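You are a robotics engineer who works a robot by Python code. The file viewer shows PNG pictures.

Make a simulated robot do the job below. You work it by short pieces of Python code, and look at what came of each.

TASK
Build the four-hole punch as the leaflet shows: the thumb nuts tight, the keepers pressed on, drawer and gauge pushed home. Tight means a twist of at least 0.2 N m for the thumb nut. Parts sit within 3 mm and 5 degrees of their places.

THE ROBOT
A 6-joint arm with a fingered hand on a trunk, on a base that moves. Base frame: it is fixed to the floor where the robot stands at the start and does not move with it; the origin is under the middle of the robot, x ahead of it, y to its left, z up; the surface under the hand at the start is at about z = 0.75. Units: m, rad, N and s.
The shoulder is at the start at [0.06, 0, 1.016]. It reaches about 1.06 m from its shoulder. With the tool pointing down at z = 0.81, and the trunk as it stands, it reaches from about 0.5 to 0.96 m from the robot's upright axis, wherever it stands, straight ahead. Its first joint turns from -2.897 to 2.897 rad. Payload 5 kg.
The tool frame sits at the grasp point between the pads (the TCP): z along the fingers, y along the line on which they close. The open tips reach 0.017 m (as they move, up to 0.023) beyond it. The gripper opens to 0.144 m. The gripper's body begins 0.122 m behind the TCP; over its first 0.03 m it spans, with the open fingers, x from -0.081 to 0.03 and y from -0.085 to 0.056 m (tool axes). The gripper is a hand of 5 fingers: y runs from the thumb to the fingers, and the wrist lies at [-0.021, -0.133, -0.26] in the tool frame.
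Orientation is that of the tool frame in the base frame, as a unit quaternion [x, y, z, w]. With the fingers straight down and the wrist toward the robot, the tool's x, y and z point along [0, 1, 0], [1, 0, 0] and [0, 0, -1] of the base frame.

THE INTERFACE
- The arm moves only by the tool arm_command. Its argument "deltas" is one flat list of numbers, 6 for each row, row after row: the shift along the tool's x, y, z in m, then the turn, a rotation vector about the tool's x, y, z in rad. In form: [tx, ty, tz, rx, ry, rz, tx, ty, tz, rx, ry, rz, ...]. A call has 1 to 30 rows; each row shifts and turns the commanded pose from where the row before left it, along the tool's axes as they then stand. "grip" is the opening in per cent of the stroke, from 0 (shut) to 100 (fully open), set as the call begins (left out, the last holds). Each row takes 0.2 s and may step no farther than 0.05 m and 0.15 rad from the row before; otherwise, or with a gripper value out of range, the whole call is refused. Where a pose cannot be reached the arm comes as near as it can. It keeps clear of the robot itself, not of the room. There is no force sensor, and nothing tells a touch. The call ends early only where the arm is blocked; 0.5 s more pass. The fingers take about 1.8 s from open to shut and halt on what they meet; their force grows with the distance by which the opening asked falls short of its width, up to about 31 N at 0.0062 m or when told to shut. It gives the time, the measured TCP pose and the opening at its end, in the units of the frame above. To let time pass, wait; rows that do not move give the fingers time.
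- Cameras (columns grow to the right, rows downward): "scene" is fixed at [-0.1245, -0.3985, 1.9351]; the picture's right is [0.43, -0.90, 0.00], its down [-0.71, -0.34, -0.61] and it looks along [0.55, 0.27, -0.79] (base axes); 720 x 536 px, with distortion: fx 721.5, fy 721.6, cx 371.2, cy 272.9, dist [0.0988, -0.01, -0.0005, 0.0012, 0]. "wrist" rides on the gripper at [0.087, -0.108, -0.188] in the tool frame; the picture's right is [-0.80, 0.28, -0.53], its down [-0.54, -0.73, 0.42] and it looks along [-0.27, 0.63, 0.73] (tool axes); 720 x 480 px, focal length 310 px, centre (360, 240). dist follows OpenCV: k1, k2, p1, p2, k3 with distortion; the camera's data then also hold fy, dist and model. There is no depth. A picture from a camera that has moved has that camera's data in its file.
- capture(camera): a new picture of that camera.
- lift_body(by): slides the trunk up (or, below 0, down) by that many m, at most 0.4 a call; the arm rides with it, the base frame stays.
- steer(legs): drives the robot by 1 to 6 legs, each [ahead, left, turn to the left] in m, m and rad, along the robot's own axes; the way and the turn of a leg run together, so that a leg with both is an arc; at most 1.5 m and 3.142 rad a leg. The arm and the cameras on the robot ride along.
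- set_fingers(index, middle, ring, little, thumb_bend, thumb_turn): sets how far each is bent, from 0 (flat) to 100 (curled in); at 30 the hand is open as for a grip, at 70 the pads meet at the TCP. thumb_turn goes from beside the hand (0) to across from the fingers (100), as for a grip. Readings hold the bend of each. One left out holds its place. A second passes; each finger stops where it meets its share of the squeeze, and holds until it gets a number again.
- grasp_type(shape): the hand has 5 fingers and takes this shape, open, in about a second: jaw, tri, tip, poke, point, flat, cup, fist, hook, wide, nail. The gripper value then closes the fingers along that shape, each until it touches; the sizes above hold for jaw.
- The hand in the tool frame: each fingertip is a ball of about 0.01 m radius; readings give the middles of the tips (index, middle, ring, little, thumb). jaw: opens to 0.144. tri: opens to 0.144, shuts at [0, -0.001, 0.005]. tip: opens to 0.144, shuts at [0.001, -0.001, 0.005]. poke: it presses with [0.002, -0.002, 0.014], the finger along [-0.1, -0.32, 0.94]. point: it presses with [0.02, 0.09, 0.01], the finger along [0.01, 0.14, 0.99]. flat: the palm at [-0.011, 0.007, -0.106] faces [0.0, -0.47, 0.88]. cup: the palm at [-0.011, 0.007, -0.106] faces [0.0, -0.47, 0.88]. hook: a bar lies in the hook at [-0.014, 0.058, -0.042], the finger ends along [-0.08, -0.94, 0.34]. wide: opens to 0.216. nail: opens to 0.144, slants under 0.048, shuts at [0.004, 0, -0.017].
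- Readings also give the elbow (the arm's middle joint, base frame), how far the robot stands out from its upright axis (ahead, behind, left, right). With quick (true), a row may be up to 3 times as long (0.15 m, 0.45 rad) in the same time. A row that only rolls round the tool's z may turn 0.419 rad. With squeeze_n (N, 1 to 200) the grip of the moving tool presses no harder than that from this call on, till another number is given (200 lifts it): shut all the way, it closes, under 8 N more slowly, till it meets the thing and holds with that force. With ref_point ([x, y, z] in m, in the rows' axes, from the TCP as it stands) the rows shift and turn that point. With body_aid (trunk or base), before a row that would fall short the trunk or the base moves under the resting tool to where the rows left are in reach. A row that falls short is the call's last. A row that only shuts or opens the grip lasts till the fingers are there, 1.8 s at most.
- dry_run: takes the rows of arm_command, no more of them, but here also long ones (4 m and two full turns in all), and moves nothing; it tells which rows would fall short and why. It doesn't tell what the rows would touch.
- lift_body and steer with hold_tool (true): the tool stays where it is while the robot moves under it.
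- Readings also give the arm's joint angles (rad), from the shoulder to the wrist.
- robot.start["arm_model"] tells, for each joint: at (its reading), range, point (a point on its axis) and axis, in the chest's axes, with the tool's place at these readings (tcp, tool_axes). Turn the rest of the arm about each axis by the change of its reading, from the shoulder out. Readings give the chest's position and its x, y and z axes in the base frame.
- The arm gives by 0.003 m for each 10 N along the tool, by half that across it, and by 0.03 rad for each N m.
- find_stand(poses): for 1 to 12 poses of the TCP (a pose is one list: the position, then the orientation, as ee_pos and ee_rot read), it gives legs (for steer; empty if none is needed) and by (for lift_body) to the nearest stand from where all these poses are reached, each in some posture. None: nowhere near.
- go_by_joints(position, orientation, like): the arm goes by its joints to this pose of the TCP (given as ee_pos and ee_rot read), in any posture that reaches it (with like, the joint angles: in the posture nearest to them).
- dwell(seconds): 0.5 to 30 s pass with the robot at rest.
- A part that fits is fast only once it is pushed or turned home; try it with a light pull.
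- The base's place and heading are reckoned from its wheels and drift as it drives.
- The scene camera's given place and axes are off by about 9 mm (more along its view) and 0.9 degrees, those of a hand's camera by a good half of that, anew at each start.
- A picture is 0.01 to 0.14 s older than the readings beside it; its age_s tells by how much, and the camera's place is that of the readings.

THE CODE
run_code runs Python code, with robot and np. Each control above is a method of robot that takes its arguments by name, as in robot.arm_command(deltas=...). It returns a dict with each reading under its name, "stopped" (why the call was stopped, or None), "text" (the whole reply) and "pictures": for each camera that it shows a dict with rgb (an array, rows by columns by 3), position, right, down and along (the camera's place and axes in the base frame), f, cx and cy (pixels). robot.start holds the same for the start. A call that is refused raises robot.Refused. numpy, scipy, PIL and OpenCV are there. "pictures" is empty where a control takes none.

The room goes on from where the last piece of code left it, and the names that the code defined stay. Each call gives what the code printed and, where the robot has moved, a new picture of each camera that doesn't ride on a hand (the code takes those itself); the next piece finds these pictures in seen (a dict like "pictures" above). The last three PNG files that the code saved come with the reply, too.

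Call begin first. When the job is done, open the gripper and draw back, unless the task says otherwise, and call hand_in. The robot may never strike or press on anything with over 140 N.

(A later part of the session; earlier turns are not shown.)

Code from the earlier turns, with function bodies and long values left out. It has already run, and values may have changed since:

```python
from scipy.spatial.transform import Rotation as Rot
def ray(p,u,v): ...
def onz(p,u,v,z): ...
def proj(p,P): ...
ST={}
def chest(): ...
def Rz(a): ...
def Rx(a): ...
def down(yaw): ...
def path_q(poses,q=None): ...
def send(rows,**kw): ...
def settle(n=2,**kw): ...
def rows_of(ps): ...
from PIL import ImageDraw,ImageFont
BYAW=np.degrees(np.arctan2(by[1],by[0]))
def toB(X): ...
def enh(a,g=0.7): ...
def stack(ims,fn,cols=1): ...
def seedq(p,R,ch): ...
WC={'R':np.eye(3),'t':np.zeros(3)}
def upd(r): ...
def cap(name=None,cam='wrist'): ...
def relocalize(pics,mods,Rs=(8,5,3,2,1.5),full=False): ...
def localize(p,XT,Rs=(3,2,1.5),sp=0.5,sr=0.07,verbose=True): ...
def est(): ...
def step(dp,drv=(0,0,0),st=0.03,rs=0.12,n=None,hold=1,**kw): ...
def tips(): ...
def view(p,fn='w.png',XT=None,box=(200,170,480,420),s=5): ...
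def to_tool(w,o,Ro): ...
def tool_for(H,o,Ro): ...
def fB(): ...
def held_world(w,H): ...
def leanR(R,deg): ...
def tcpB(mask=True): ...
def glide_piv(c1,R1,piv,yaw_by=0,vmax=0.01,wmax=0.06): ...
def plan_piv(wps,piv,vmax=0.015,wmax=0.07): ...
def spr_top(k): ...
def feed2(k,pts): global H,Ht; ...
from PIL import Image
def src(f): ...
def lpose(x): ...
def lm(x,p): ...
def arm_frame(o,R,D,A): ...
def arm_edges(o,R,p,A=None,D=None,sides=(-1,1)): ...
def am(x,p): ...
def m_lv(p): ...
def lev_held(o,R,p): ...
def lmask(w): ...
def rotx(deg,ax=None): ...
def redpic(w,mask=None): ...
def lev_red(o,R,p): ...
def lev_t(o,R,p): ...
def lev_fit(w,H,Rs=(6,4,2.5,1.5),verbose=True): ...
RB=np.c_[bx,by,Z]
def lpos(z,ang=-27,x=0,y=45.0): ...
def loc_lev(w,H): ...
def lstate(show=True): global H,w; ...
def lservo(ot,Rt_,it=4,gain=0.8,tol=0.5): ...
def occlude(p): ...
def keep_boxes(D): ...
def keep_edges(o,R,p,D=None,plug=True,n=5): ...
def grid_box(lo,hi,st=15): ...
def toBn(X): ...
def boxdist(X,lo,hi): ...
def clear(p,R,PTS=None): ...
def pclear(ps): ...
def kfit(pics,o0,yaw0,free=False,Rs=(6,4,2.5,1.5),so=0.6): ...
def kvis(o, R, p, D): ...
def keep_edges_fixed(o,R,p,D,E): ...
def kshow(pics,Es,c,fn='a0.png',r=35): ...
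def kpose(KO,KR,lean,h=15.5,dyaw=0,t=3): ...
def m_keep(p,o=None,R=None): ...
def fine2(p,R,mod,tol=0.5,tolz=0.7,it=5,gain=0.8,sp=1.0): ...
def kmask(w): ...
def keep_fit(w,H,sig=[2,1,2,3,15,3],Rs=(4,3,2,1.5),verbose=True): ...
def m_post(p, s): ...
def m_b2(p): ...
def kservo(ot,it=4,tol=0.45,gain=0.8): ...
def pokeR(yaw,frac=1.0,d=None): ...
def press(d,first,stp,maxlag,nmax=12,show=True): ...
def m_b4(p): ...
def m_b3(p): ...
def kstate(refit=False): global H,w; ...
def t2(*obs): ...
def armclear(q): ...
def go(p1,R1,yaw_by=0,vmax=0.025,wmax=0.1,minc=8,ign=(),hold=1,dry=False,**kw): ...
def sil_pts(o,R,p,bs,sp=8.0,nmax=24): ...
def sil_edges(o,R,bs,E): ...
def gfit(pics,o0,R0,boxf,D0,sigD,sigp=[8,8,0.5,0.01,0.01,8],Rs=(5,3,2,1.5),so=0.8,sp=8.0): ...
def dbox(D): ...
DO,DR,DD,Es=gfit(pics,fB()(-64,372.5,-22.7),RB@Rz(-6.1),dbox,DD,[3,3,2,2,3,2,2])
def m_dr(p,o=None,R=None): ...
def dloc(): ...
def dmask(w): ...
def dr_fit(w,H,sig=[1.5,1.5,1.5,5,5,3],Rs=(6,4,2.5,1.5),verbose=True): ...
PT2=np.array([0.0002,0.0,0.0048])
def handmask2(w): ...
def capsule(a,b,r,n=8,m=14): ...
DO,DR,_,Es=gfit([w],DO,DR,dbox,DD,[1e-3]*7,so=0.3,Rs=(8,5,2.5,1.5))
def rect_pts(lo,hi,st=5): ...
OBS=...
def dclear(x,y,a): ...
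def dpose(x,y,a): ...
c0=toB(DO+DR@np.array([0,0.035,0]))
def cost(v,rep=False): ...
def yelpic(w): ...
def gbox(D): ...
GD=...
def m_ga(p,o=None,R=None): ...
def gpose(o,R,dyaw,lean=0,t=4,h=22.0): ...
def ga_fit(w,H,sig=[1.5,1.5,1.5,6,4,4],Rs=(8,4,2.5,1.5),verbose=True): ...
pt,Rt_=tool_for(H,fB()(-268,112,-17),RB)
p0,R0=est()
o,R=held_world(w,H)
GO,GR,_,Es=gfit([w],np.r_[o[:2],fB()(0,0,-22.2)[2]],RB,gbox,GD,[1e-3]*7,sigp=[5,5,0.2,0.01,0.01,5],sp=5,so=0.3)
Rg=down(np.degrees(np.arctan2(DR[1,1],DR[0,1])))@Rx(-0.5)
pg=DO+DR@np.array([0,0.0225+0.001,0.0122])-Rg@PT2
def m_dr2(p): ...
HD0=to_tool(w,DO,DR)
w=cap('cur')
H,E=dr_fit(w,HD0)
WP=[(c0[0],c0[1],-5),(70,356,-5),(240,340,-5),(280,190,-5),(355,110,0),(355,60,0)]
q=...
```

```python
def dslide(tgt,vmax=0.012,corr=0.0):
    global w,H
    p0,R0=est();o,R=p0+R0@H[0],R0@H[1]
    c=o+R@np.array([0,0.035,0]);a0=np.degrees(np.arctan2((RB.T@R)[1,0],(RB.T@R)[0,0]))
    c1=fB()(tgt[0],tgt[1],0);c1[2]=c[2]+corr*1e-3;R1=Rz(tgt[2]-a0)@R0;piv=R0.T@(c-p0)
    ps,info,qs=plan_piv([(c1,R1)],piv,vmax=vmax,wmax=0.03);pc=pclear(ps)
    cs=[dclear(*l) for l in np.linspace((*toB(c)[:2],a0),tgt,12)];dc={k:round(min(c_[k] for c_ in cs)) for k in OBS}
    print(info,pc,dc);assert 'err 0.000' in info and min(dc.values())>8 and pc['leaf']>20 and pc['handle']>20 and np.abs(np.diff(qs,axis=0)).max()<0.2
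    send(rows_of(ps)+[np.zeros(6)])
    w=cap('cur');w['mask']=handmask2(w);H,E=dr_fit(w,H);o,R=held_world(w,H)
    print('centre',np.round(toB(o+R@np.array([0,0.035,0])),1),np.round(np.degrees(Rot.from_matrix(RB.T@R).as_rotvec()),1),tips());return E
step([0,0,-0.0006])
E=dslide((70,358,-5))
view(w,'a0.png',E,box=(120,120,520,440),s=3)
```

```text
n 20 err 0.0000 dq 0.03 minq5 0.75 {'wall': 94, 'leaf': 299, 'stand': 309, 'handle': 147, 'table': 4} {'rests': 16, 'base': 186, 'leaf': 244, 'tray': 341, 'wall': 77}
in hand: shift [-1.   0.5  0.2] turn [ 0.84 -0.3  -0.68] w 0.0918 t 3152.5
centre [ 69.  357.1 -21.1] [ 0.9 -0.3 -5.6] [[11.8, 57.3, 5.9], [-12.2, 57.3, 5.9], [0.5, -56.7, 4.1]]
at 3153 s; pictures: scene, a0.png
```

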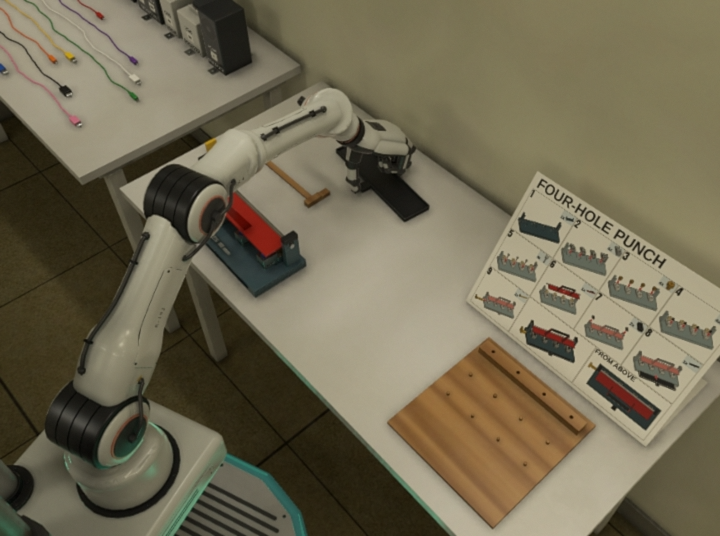

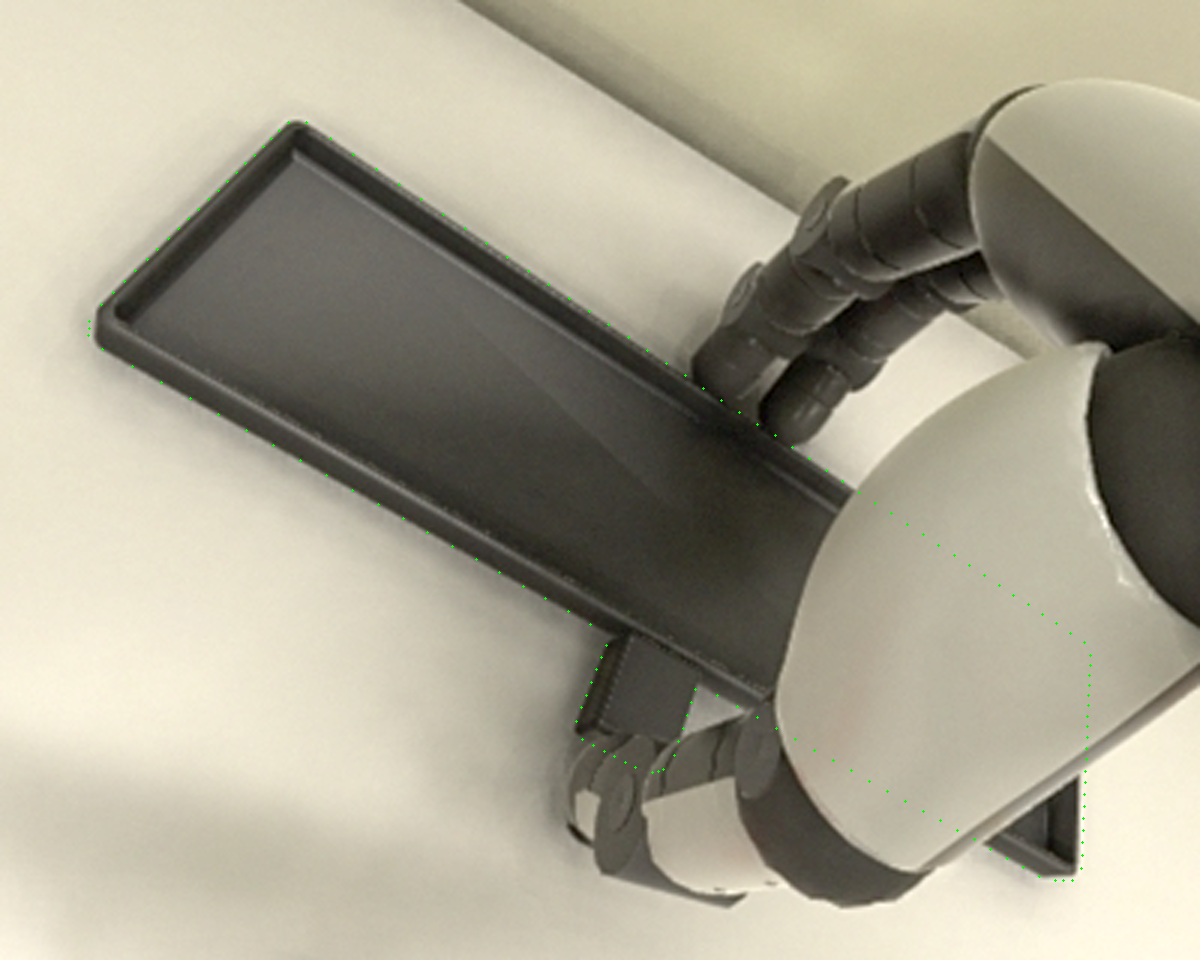

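```python
for tgt in((235,335,-15),(285,195,-18),(355,120,-18),(355,70,-15)):
    E=dslide(tgt)
    if ST['gripper_width']<0.085: break
view(w,'a0.png',E,box=(0,100,560,480),s=2.4)
```

```text
n 23 err 0.0000 dq 0.02 minq5 0.61 {'wall': 96, 'leaf': 130, 'stand': 145, 'handle': 158, 'table': 4} {'rests': 35, 'base': 185, 'leaf': 78, 'tray': 179, 'wall': 78}
in hand: shift [-0.2  0.7  0.3] turn [ 1.03 -0.09 -0.09] w 0.0915 t 3157.9
centre [236.9 335.9 -20.4] [  0.9  -0.3 -14.3] [[11.8, 57.3, 5.9], [-12.2, 57.3, 5.9], [-0.5, -57.0, 3.9]]
n 21 err 0.0000 dq 0.04 minq5 0.46 {'wall': 113, 'leaf': 108, 'stand': 108, 'handle': 94, 'table': 4} {'rests': 88, 'base': 94, 'leaf': 47, 'tray': 111, 'wall': 91}
in hand: shift [-0.2  0.4  0.1] turn [ 0.88 -0.19 -0.35] w 0.0914 t 3162.1
centre [284.2 194.5 -21.1] [  0.5  -0.4 -18. ] [[11.8, 57.3, 5.9], [-12.1, 57.1, 5.2], [-0.5, -57.0, 3.9]]
n 15 err 0.0000 dq 0.03 minq5 0.32 {'wall': 252, 'leaf': 116, 'stand': 107, 'handle': 93, 'table': 4} {'rests': 106, 'base': 76, 'leaf': 72, 'tray': 41, 'wall': 224}
in hand: shift [-0.2  0.4  0.1] turn [ 1.01 -0.23 -0.31] w 0.0914 t 3165.2
centre [354.2 119.7 -20.4] [  0.7  -0.4 -17.9] [[11.8, 57.3, 5.9], [-12.1, 57.1, 5.2], [-0.5, -57.0, 3.9]]
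n 8 err 0.0000 dq 0.03 minq5 0.27 {'wall': 327, 'leaf': 137, 'stand': 130, 'handle': 132, 'table': 5} {'rests': 180, 'base': 46, 'leaf': 103, 'tray': 41, 'wall': 299}
in hand: shift [-0.2  0.3  0.8] turn [ 0.93 -0.36 -0.28] w 0.091 t 3167.7
centre [355.3  69.8 -20.8] [  0.8  -0.3 -15.2] [[12.4, 56.9, 6.1], [-11.9, 55.5, 4.1], [0.0, -57.7, 3.8]]
at 3168 s; pictures: scene, a0.png
```

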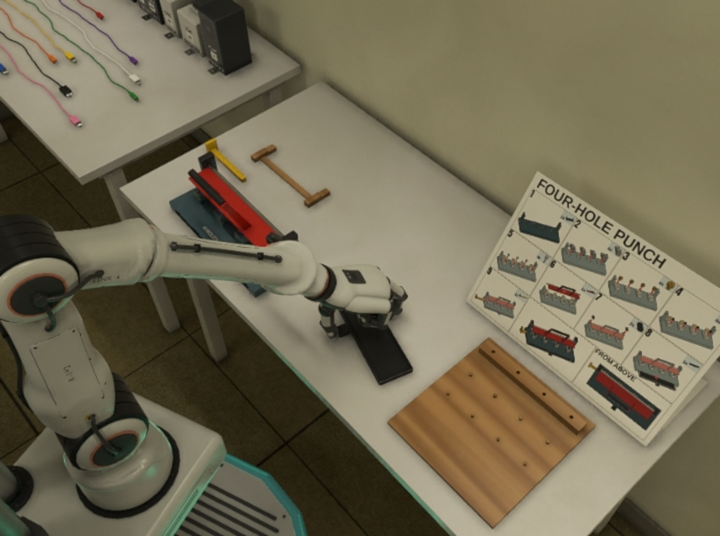

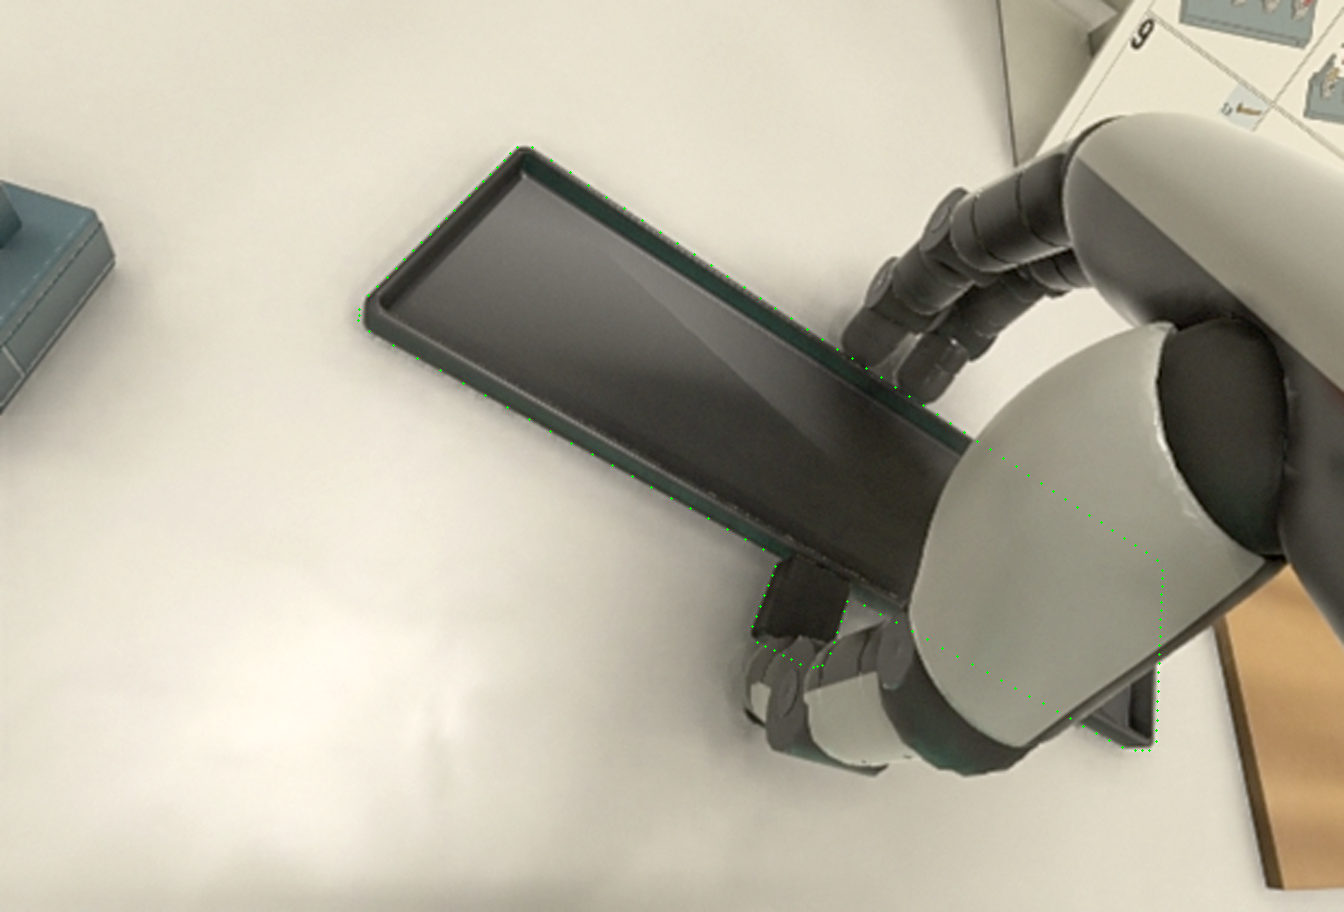

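```python
settle(3,grip=70);settle(2,grip=76)
w=cap('cur');w['mask']=handmask2(w);o,R=held_world(w,H)
DO,DR,_,Es=gfit([w],np.r_[o[:2],fB()(0,0,-21.9)[2]],RB@Rz(-15),dbox,DD,[1e-3]*7,so=0.3,sigp=[5,5,0.3,0.01,0.01,5])
step([0,0,0.05],st=0.01)
go(fB()(300,90,190),down(BYAW-15)@Rx(10),minc=30)
print(ST['robot x, y, heading'],WC,chest())
c,C=chest();ax_now=toB(c);print(ax_now)
def reach_from(axB,poses):
    cc=fB()(axB[0],axB[1],0);cc[2]=c[2]
    for nm,p,R in poses:
        q,e=seedq(p,R,(cc,C));print('  ',nm,np.round(q,2),round(e,4))
poses=[('c0',fB()(352,58,-5),down(BYAW-15)),('c1',fB()(335,-78,-5),down(BYAW+2)),
 ('a0+',fB()(335,-112,-10),down(BYAW+92)@Rx(-4)),('a1+',fB()(0,-145,-10),down(BYAW+90)@Rx(-4)),('a2+',fB()(0,-118,-10),down(BYAW+90)@Rx(-4)),
 ('a0-',fB()(335,-112,-10),down(BYAW-88)@Rx(-4)),('a1-',fB()(0,-145,-10),down(BYAW-90)@Rx(-4)),
 ('push0',fB()(0,-150,-8),down(BYAW)@Rx(-45)),('push1',fB()(0,-95,-8),down(BYAW)@Rx(-45)),
 ('g0',fB()(-265,112,9),down(BYAW+90)@Rx(-4)),('g1',fB()(-302,32,11),down(BYAW+90)@Rx(-4)),('g2',fB()(-250,32,11),down(BYAW+90)@Rx(-4))]
reach_from((60,-700),poses)
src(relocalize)
```

```text
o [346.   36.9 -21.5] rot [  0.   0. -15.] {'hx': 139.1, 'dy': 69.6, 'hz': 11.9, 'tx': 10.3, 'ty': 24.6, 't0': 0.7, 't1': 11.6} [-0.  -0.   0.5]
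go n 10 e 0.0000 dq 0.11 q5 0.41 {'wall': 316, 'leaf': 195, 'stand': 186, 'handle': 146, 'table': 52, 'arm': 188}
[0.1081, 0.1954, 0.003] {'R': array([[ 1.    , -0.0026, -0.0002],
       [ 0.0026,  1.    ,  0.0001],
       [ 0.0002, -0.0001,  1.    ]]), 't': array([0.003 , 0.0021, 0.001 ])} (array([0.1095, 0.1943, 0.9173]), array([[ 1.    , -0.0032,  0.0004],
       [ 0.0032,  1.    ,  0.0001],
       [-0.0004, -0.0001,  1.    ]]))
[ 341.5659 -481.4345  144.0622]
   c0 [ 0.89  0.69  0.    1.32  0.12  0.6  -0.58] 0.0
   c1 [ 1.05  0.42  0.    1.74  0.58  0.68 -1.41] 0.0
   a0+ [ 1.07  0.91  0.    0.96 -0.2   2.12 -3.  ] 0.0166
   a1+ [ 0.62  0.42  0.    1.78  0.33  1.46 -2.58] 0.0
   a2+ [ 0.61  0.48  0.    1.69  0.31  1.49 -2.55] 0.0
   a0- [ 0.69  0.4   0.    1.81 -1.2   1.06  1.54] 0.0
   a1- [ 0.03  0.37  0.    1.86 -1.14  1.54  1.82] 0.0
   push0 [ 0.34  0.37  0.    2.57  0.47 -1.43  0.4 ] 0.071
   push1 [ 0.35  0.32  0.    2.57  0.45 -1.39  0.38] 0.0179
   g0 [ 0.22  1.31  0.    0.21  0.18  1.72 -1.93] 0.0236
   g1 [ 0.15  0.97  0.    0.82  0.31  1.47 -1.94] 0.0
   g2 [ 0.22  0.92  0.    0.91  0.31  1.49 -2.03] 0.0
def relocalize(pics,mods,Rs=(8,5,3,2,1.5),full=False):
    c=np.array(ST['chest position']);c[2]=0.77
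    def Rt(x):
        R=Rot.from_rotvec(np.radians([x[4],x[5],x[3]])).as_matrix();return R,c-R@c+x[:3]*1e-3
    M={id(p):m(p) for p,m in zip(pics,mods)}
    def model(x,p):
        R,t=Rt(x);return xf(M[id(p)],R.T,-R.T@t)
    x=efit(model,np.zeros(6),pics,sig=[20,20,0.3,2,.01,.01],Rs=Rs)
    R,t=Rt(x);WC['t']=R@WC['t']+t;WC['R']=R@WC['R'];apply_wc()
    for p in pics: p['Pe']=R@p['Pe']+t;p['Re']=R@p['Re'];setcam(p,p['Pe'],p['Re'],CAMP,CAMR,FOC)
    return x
at 3174 s; pictures: scene
```

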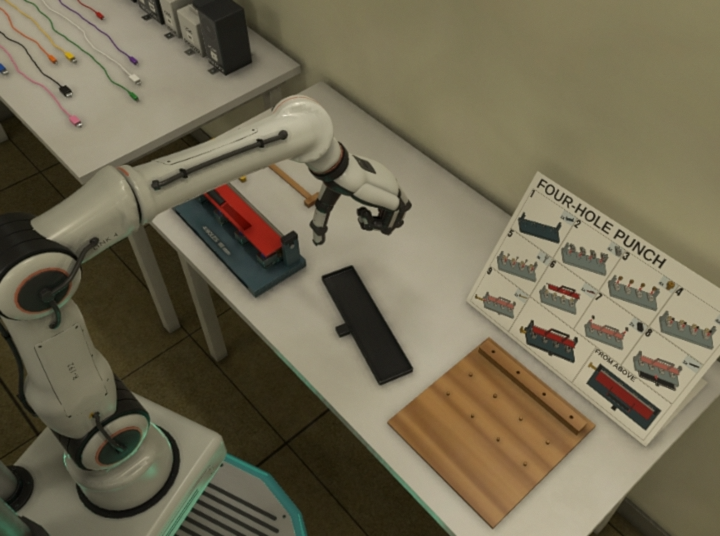

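```python
Ra=lambda yw,ln:leanR(down(BYAW+yw),ln)@Rx(-4)
poses=[('c0',fB()(352,58,-5),down(BYAW-15)),('c1',fB()(335,-78,-5),down(BYAW+2)),
 ('a0+',fB()(335,-112,-10),Ra(92,-20)),('a1+',fB()(0,-145,-10),Ra(90,-20)),('a2+',fB()(0,-118,-10),Ra(90,-20)),
 ('push0',fB()(0,-150,-8),Ra(60,-35)@Rx(-15)),('push1',fB()(0,-95,-8),Ra(60,-35)@Rx(-15)),('pushb',fB()(0,-150,-8),down(BYAW)@Rx(-35))]
for ax in((400,-700),(300,-720),(200,-740),(420,-760)):
    print(ax);reach_from(ax,poses)
Image.fromarray(robot.start['pictures']['scene']['rgb']).resize((1440,1072)).save('a0.png')
```

```text
(400, -700)
   c0 [ 0.34  0.49  0.    1.64 -0.6   0.51  0.57] 0.0
   c1 [ 0.37  0.16  0.    2.11 -0.07  0.27 -0.07] 0.0
   a0+ [ 0.64  0.32  0.    1.96  0.63  1.21 -2.89] 0.0
   a1+ [-0.07  0.33  0.    1.95  1.01  0.61 -2.33] 0.0
   a2+ [-0.05  0.38  0.    1.86  0.95  0.65 -2.3 ] 0.0
   push0 [-0.27  0.23  0.    2.29  0.13 -0.55 -0.56] 0.0
   push1 [-0.19  0.32  0.    2.15 -0.05 -0.5  -0.45] 0.0
   pushb [-0.58  0.4   0.    2.18 -2.23  1.17  2.26] 0.0
(300, -720)
   c0 [ 0.51  0.54  0.    1.55 -0.36  0.48  0.22] 0.0
   c1 [ 0.59  0.22  0.    2.02  0.39  0.34 -0.72] 0.0
   a0+ [ 0.81  0.44  0.    1.78  0.48  1.38 -3.  ] 0.0
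   a1+ [ 0.14  0.28  0.    2.01  0.94  0.78 -2.51] 0.0
   a2+ [ 0.15  0.34  0.    1.92  0.9   0.8  -2.49] 0.0
   push0 [ 0.04  0.11  0.    2.27  1.92  0.41 -3.  ] 0.052
   push1 [ 0.08  0.24  0.    2.12  1.88  0.43 -3.  ] 0.0442
   pushb [-0.38  0.28  0.    2.38 -2.46  1.1   2.43] 0.0
(200, -740)
   c0 [ 0.67  0.65  0.    1.38 -0.14  0.54 -0.13] 0.0
   c1 [ 0.78  0.34  0.    1.86  0.52  0.48 -1.05] 0.0
   a0+ [ 0.93  0.59  0.    1.52  0.32  1.55 -3.  ] 0.0151
   a1+ [ 0.35  0.29  0.    1.99  0.83  0.95 -2.67] 0.0
   a2+ [ 0.36  0.36  0.    1.9   0.8   0.97 -2.64] 0.0
   push0 [ 0.28  0.09  0.    2.3   1.67  0.59 -3.  ] 0.0459
   push1 [ 0.3   0.23  0.    2.15  1.65  0.6  -3.  ] 0.0392
   pushb [-0.1   0.2   0.    2.51 -2.78  1.04  2.59] 0.0
(420, -760)
   c0 [ 0.31  0.65  0.    1.38 -0.58  0.62  0.49] 0.0
   c1 [ 0.34  0.31  0.    1.91 -0.16  0.33  0.02] 0.0
   a0+ [ 0.58  0.45  0.    1.76  0.62  1.21 -2.8 ] 0.0
   a1+ [-0.05  0.47  0.    1.72  0.88  0.67 -2.23] 0.0
   a2+ [-0.03  0.53  0.    1.63  0.83  0.71 -2.2 ] 0.0
   push0 [-0.22  0.35  0.    2.1   0.   -0.48 -0.5 ] 0.0
   push1 [-0.15  0.45  0.    1.95 -0.19 -0.42 -0.37] 0.0
   pushb [-0.49  0.5   0.    2.01 -2.24  1.09  2.23] 0.0
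at 3174 s; pictures: a0.png
```

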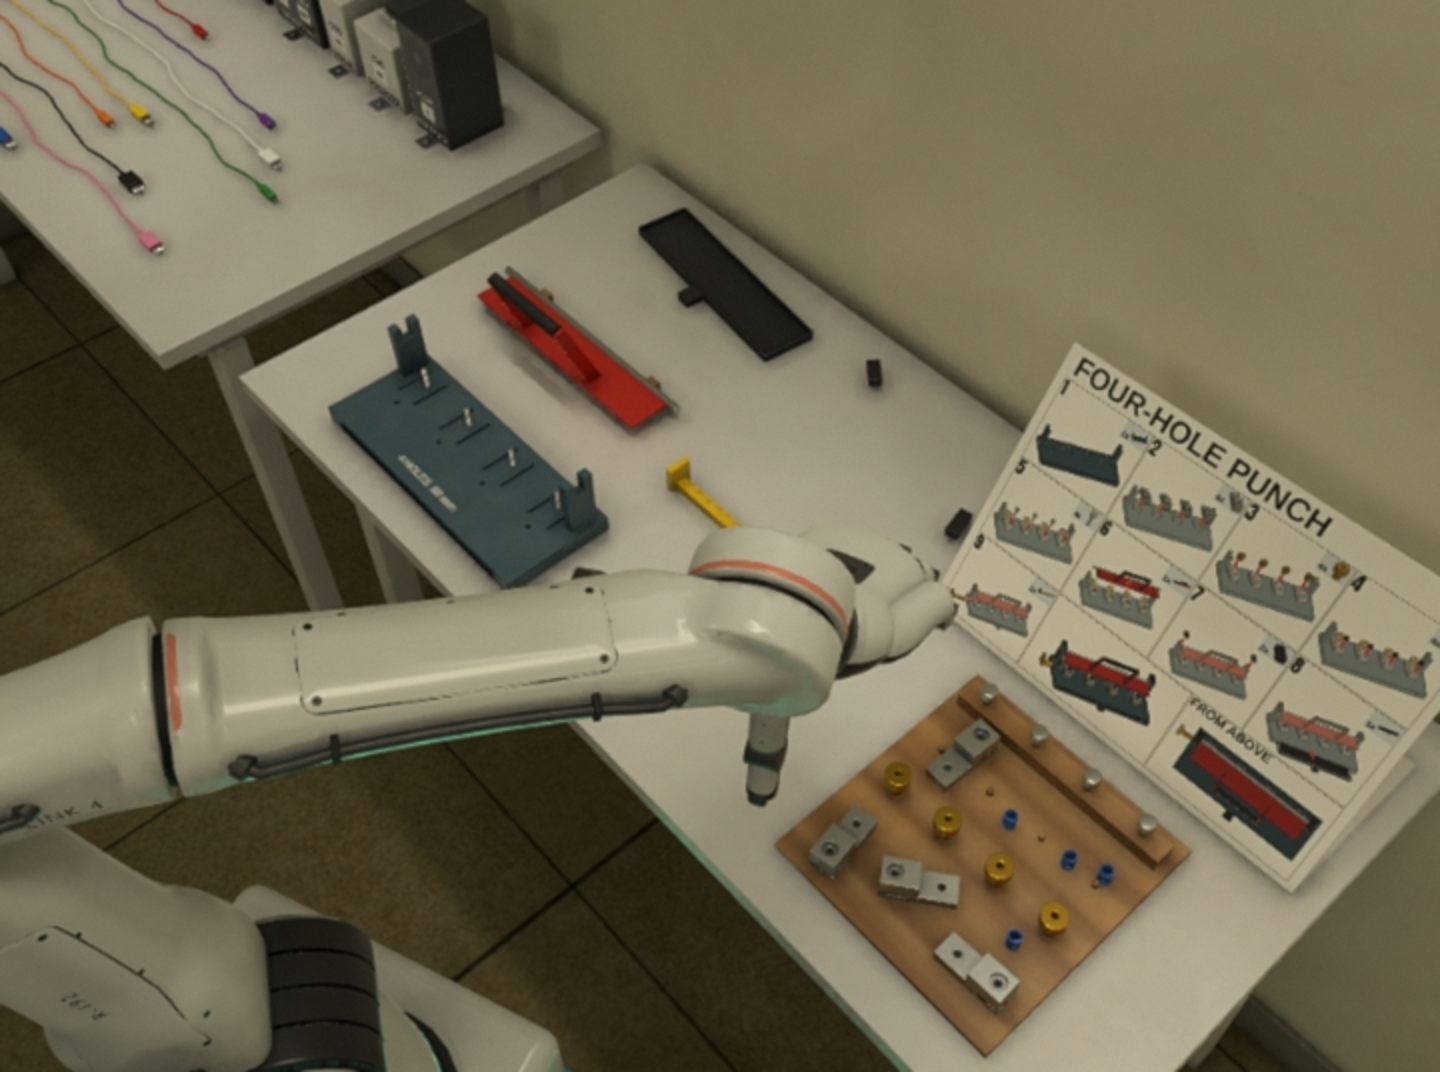

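```python
go(fB()(300,30,300),down(BYAW+60)@Rx(10),yaw_by=75,minc=30,dry=True)
go(fB()(300,30,300),down(BYAW+60)@Rx(10),yaw_by=75,minc=30)
for yw,ln,t in((125,20,0),(120,25,10),(110,30,10),(100,35,0)):
    R=leanR(down(BYAW+yw),ln)@Rx(-t);print(yw,ln,t,np.round(R@np.array([-0.27,0.63,0.73])@RB,2));go(fB()(250,-20,300),R,yaw_by=yw-60,dry=True)
```

```text
go n 21 e 0.0000 dq 0.14 q5 1.12 {'wall': 314, 'leaf': 245, 'stand': 250, 'handle': 204, 'table': 193, 'arm': 288}
go n 21 e 0.0000 dq 0.14 q5 1.12 {'wall': 314, 'leaf': 245, 'stand': 250, 'handle': 204, 'table': 193, 'arm': 288}
125 20 0 [-0.52 -0.36 -0.78]
go n 24 e 0.0570 dq 0.15 q5 1.82 {'wall': 297, 'leaf': 337, 'stand': 378, 'handle': 183, 'table': 304, 'arm': 302}
120 25 10 [-0.64 -0.38 -0.67]
go n 26 e 0.0621 dq 0.14 q5 1.82 {'wall': 273, 'leaf': 316, 'stand': 378, 'handle': 188, 'table': 300, 'arm': 302}
110 30 10 [-0.68 -0.32 -0.66]
go n 24 e 0.0500 dq 0.14 q5 1.82 {'wall': 275, 'leaf': 303, 'stand': 370, 'handle': 190, 'table': 300, 'arm': 302}
100 35 0 [-0.59 -0.3  -0.75]
go n 21 e 0.0426 dq 0.15 q5 1.82 {'wall': 274, 'leaf': 317, 'stand': 370, 'handle': 185, 'table': 303, 'arm': 302}
at 3179 s; pictures: scene
```

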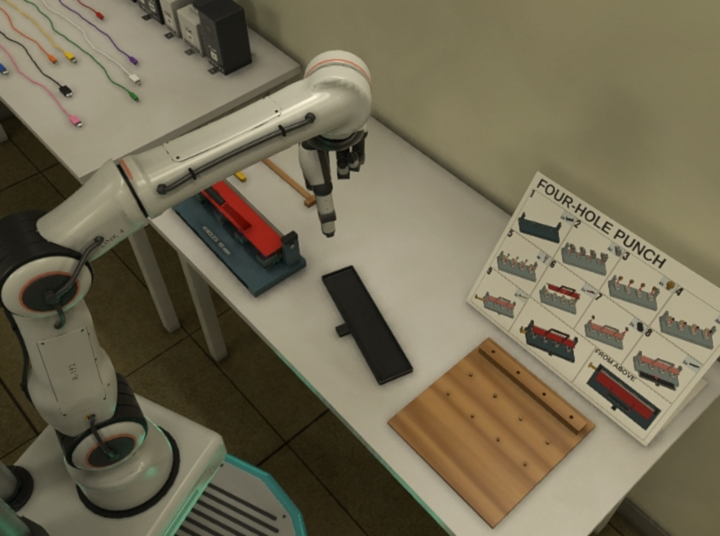

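```python
best=[]
for pos in((200,-60,230),(100,-120,260),(-50,-200,260)):
  for yw in(100,115,130,145,160):
    for ln in(0,10,20):
      for t in(0,12,24):
        R=leanR(down(BYAW+yw),ln)@Rx(-t);q,e=seedq(fB()(*pos),R,chest())
        if e<1e-4 and abs(q[5])<2.6 and abs(q[6])<2.9 and q[3]>0.4: best.append((round(float((R@np.array([-0.27,0.63,0.73]))[0]),2),pos,yw,ln,t))
best.sort();print(best[:6])
_,pos,yw,ln,t=best[0]
go(fB()(-50,-200,290),down(BYAW+90),yaw_by=30,minc=30)
go(fB()(*pos),leanR(down(BYAW+yw),ln)@Rx(-t),yaw_by=yw-90,minc=30)
w=cap('rear');
X=np.array([[x,y,0] for x in np.arange(-0.8,0.01,0.1) for y in np.arange(-0.3,0.71,0.1)])
im=Image.fromarray(enh(w['rgb'])).resize((1440,960));d=ImageDraw.Draw(im)
for P_,uv in zip(X,proj(w,X)):
    if (P_-w['position'])@w['along']>0.1: d.ellipse([uv[0]*2-2,uv[1]*2-2,uv[0]*2+2,uv[1]*2+2],fill=(255,0,0) if np.hypot(P_[0]+0.134,P_[1]-0.18)<0.36 else (0,255,0))
im.save('a0.png')
```

```text
[(-0.37, (-50, -200, 260), 145, 20, 24), (-0.37, (-50, -200, 260), 160, 10, 0), (-0.36, (-50, -200, 260), 145, 20, 12), (-0.33, (-50, -200, 260), 145, 20, 0), (-0.3, (-50, -200, 260), 145, 10, 24), (-0.28, (-50, -200, 260), 160, 0, 0)]
go n 27 e 0.0000 dq 0.06 q5 1.40 {'wall': 353, 'leaf': 337, 'stand': 378, 'handle': 125, 'table': 298, 'arm': 297}
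go n 24 e 0.0000 dq 0.09 q5 1.40 {'wall': 414, 'leaf': 552, 'stand': 589, 'handle': 115, 'table': 254, 'arm': 174}
at 3191 s; pictures: scene, a0.png
```

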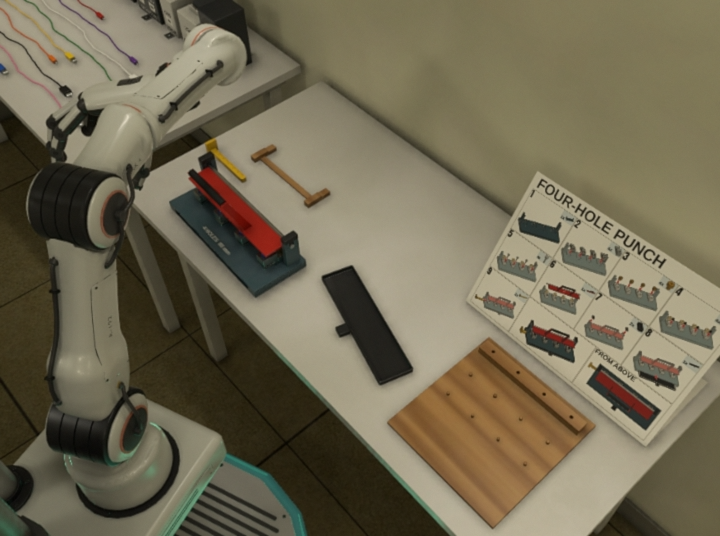

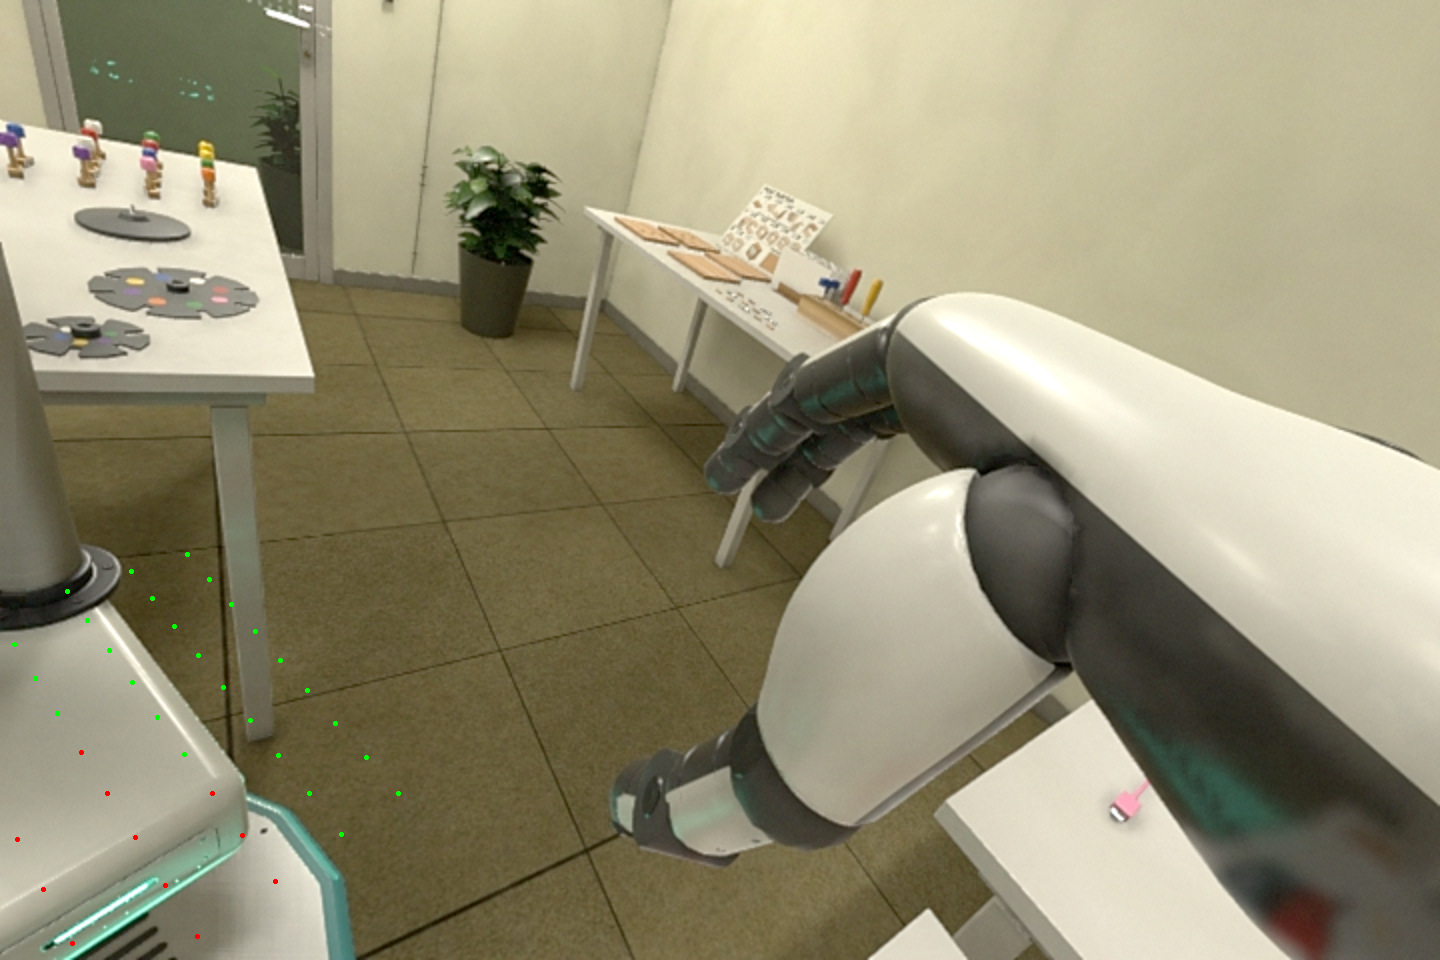

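```python
legs=[onz(w,u/2,v/2,0) for u,v in((248,742),(273,738))];print('leg',np.round(legs,3),np.round([toB(l) for l in legs]))
for h in(0.70,0.75,0.80):
    pts=[onz(w,u/2,v/2,h) for u,v in((314,376),(36,371),(255,168))];print(h,np.round(pts,3).tolist(),np.round([toB(l)[:2] for l in pts]).tolist())
# height of the leg top
o_,d_=ray(w,248/2,408/2);l=legs[1];t_=np.dot((l-o_)[:2],d_[:2])/np.dot(d_[:2],d_[:2]);print('leg top',o_+d_*t_)
print(ST['stands out'])
```

```text
leg [[-0.259  0.578  0.   ]
 [-0.24   0.61   0.   ]] [[ 133. -971. -773.]
 [  96. -966. -773.]]
0.7 [[-0.28, 0.715, 0.7], [-0.377, 0.458, 0.7], [-1.414, 1.154, 0.7]] [[15.0, -1044.0], [290.0, -1032.0], [56.0, -2259.0]]
0.75 [[-0.191, 0.67, 0.75], [-0.278, 0.439, 0.75], [-1.208, 1.063, 0.75]] [[22.0, -945.0], [268.0, -934.0], [59.0, -2034.0]]
0.8 [[-0.103, 0.625, 0.8], [-0.179, 0.421, 0.8], [-1.002, 0.973, 0.8]] [[29.0, -845.0], [247.0, -836.0], [61.0, -1809.0]]
leg top [-0.2391  0.6127  0.6899]
[0.668, 0.319, 0.341, 0.319]
at 3191 s; pictures: none, as the robot has not moved
```

```python
poses=[('c0',fB()(352,58,-5),down(BYAW-15)),('c1',fB()(335,-78,-5),down(BYAW+2)),
 ('a0+',fB()(335,-112,-10),Ra(92,-15)),('am+',fB()(170,-140,-10),Ra(90,-15)),('a1+',fB()(0,-145,-10),Ra(90,-15)),('a2+',fB()(0,-118,-10),Ra(90,-15)),
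 ('push0',fB()(0,-150,-8),Ra(60,-35)@Rx(-15)),('pushb',fB()(0,-150,-8),down(BYAW)@Rx(-30))]
for ax in((341,-585),(450,-585),(550,-585),(620,-570)):
    print(ax);reach_from(ax,poses)
```

```text
(341, -585)
   c0 [ 0.45  0.2   0.    2.05 -0.56  0.33  0.55] 0.0
   c1 [ 0.54 -0.14  0.    2.44  0.41  0.26 -0.67] 0.0
   a0+ [ 0.83  0.14  0.    2.18  0.45  1.35 -3.  ] 0.0
   am+ [ 0.42 -0.03  0.    2.39  0.77  1.01 -2.69] 0.0
   a1+ [-0.05  0.05  0.    2.29  1.02  0.67 -2.36] 0.0
   a2+ [-0.02  0.11  0.    2.22  0.99  0.69 -2.36] 0.0
   push0 [-0.37 -0.03  0.    2.57  0.36 -0.51 -0.72] 0.0261
   pushb [-0.74  0.14  0.    2.48 -2.06  1.19  2.26] 0.0
(450, -585)
   c0 [ 0.21  0.22  0.    2.02 -0.86  0.46  0.96] 0.0
   c1 [ 0.21 -0.13  0.    2.43 -0.53  0.26  0.52] 0.0
   a0+ [ 0.57  0.07  0.    2.28  0.64  1.15 -2.81] 0.0
   am+ [ 0.11  0.01  0.    2.34  0.95  0.79 -2.48] 0.0
   a1+ [-0.27  0.2   0.    2.11  1.05  0.5  -2.12] 0.0
   a2+ [-0.24  0.25  0.    2.04  1.    0.54 -2.12] 0.0
   push0 [-0.59  0.14  0.    2.41  0.72 -0.64 -0.87] 0.0
   pushb [-0.84  0.35  0.    2.18 -1.93  1.25  2.12] 0.0
(550, -585)
   c0 [ 0.01  0.29  0.    1.92 -0.97  0.61  1.13] 0.0
   c1 [-0.07 -0.03  0.    2.33 -0.94  0.41  1.06] 0.0
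   a0+ [ 0.31  0.06  0.    2.28  0.81  0.96 -2.63] 0.0
   am+ [-0.13  0.11  0.    2.22  1.04  0.61 -2.28] 0.0
   a1+ [-0.43  0.36  0.    1.88  0.9   0.42 -1.81] 0.0
   a2+ [-0.39  0.4   0.    1.82  0.86  0.46 -1.81] 0.0
   push0 [-0.72  0.32  0.    2.14  1.   -0.63 -1.09] 0.0
   pushb [-0.9   0.54  0.    1.86 -1.84  1.3   1.96] 0.0
(620, -570)
   c0 [-0.13  0.34  0.    1.86 -1.01  0.72  1.21] 0.0
   c1 [-0.25  0.03  0.    2.26 -1.04  0.54  1.23] 0.0
   a0+ [ 0.12  0.06  0.    2.29  0.92  0.82 -2.5 ] 0.0
   am+ [-0.29  0.18  0.    2.13  1.06  0.49 -2.12] 0.0
   a1+ [-0.53  0.47  0.    1.72  0.71  0.38 -1.51] 0.0
   a2+ [-0.49  0.51  0.    1.66  0.69  0.42 -1.54] 0.0
   push0 [-0.8   0.45  0.    1.95  1.22 -0.63 -1.26] 0.0
   pushb [-0.96  0.68  0.    1.61 -1.78  1.37  1.83] 0.0
at 3191 s; pictures: none, as the robot has not moved
```

```python
go(fB()(-30,-180,300),down(BYAW+90),yaw_by=-55,minc=30)
go(fB()(130,60,270),down(BYAW+30)@Rx(5),yaw_by=-60,minc=30)
c,C=chest();tg=fB()(520,-572,0);d=C.T@np.r_[(tg-c)[:2],0];print(d)
r=robot.steer(legs=[[float(d[0]),float(d[1]),0.0]]);upd(r);print(r['stopped'],ST['robot x, y, heading'],toB(chest()[0]),tcpB())
w=cap('rl0');view(w,'a0.png',m_b3(w),box=(0,0,720,480),s=2)
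```

```text
go n 24 e 0.0000 dq 0.08 q5 1.47 {'wall': 416, 'leaf': 552, 'stand': 590, 'handle': 116, 'table': 255, 'arm': 176}
go n 19 e 0.0000 dq 0.07 q5 1.21 {'wall': 335, 'leaf': 390, 'stand': 424, 'handle': 101, 'table': 275, 'arm': 282}
[-0.1536 -0.1265 -0.0001]
None [-0.0431, 0.0738, -0.001] [ 514.4067 -574.2848  144.6468] [304.0772 -33.8728 268.6685]
at 3202 s; pictures: scene, a0.png
```

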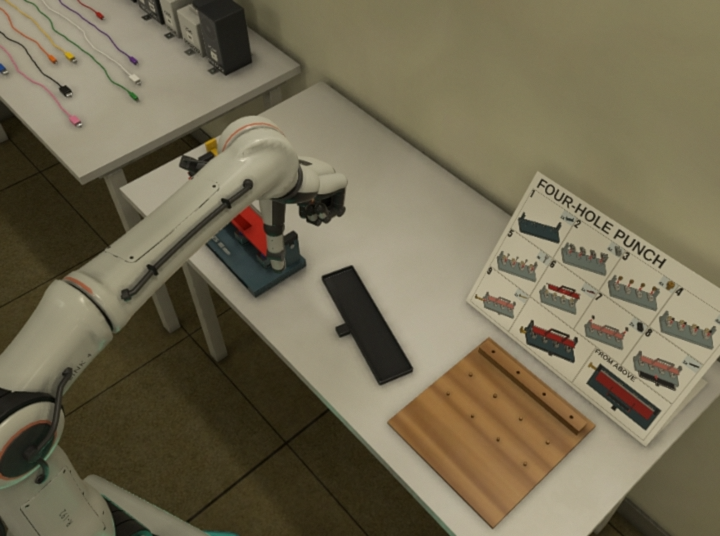

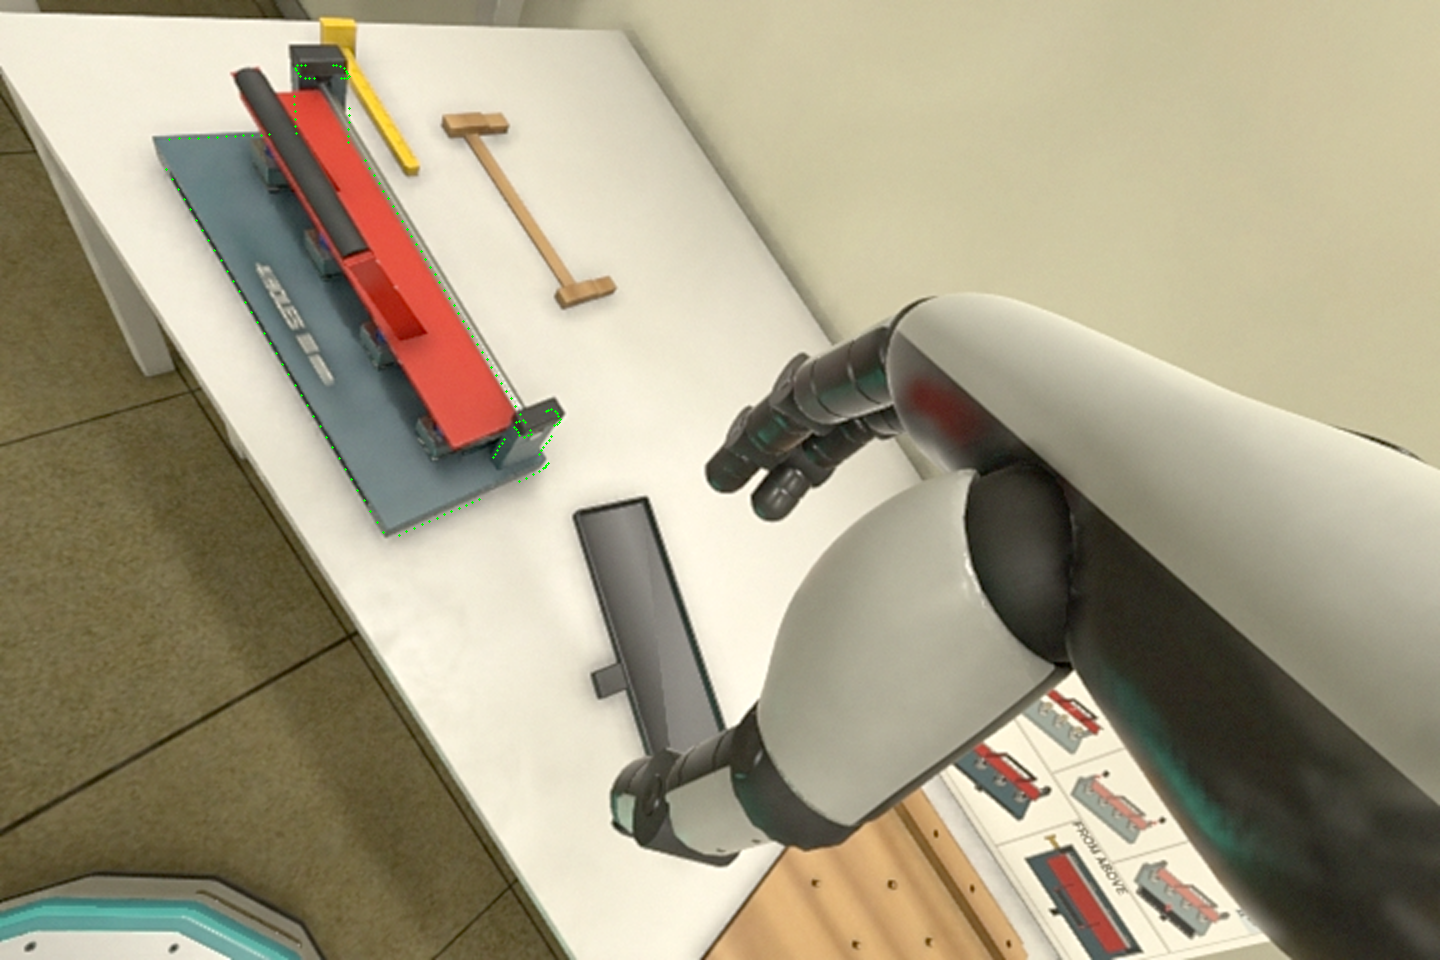

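```python
RL=[w]
upd(robot.grasp_type(shape='tip'));settle(3,grip=24)
go(fB()(215,-60,150),down(BYAW+70)@Rx(-4),yaw_by=40,minc=30);RL.append(cap('rl1'))
go(fB()(130,-120,70),Ra(85,-15),minc=25);RL.append(cap('rl2'))
for pos,yw,ln,t in(((150,-110,40),90,-45,4),((150,-110,40),100,-50,4),((20,-120,40),100,-45,4)):
    go(fB()(*pos),leanR(down(BYAW+yw),ln)@Rx(-t),dry=True)
x=relocalize(RL,[m_b3]*3)
ims=[]
for p in RL[1:]:
    view(p,'x.png',m_b3(p),box=(100,60,460,400),s=2.5);ims.append(np.array(Image.open('x.png').convert('RGB')))
stack(ims,'a0.png',2)
for p in RL: print(np.round(localize(p,m_b3(p),sp=1.2,verbose=False),2))
```

```text
go n 14 e 0.0000 dq 0.12 q5 1.04 {'wall': 427, 'leaf': 361, 'stand': 367, 'handle': 102, 'table': 156, 'arm': 248}
go n 9 e 0.0000 dq 0.07 q5 0.64 {'wall': 463, 'leaf': 380, 'stand': 367, 'handle': 31, 'table': 73, 'arm': 160}
go n 9 e 0.0279 dq 0.43 q5 0.26 {'wall': 555, 'leaf': 445, 'stand': 433, 'handle': 32, 'table': 42, 'arm': 162}
go n 11 e 0.0458 dq 0.30 q5 0.42 {'wall': 555, 'leaf': 438, 'stand': 433, 'handle': 32, 'table': 43, 'arm': 162}
go n 10 e 0.0244 dq 0.33 q5 0.25 {'wall': 555, 'leaf': 445, 'stand': 433, 'handle': 25, 'table': 42, 'arm': 134}
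[-0.19 -2.79 -1.25  0.08 -0.01  0.02] sd [0.22 0.6  0.18 0.05 0.01 0.01] n 212 med 0.22
[ 0.23 -0.53  0.41  0.   -0.   -0.05]
[-0.46 -0.21  0.2  -0.01  0.01 -0.01]
[-0.16  0.37  0.06 -0.02  0.01 -0.02]
at 3211 s; pictures: scene, x.png, a0.png
```

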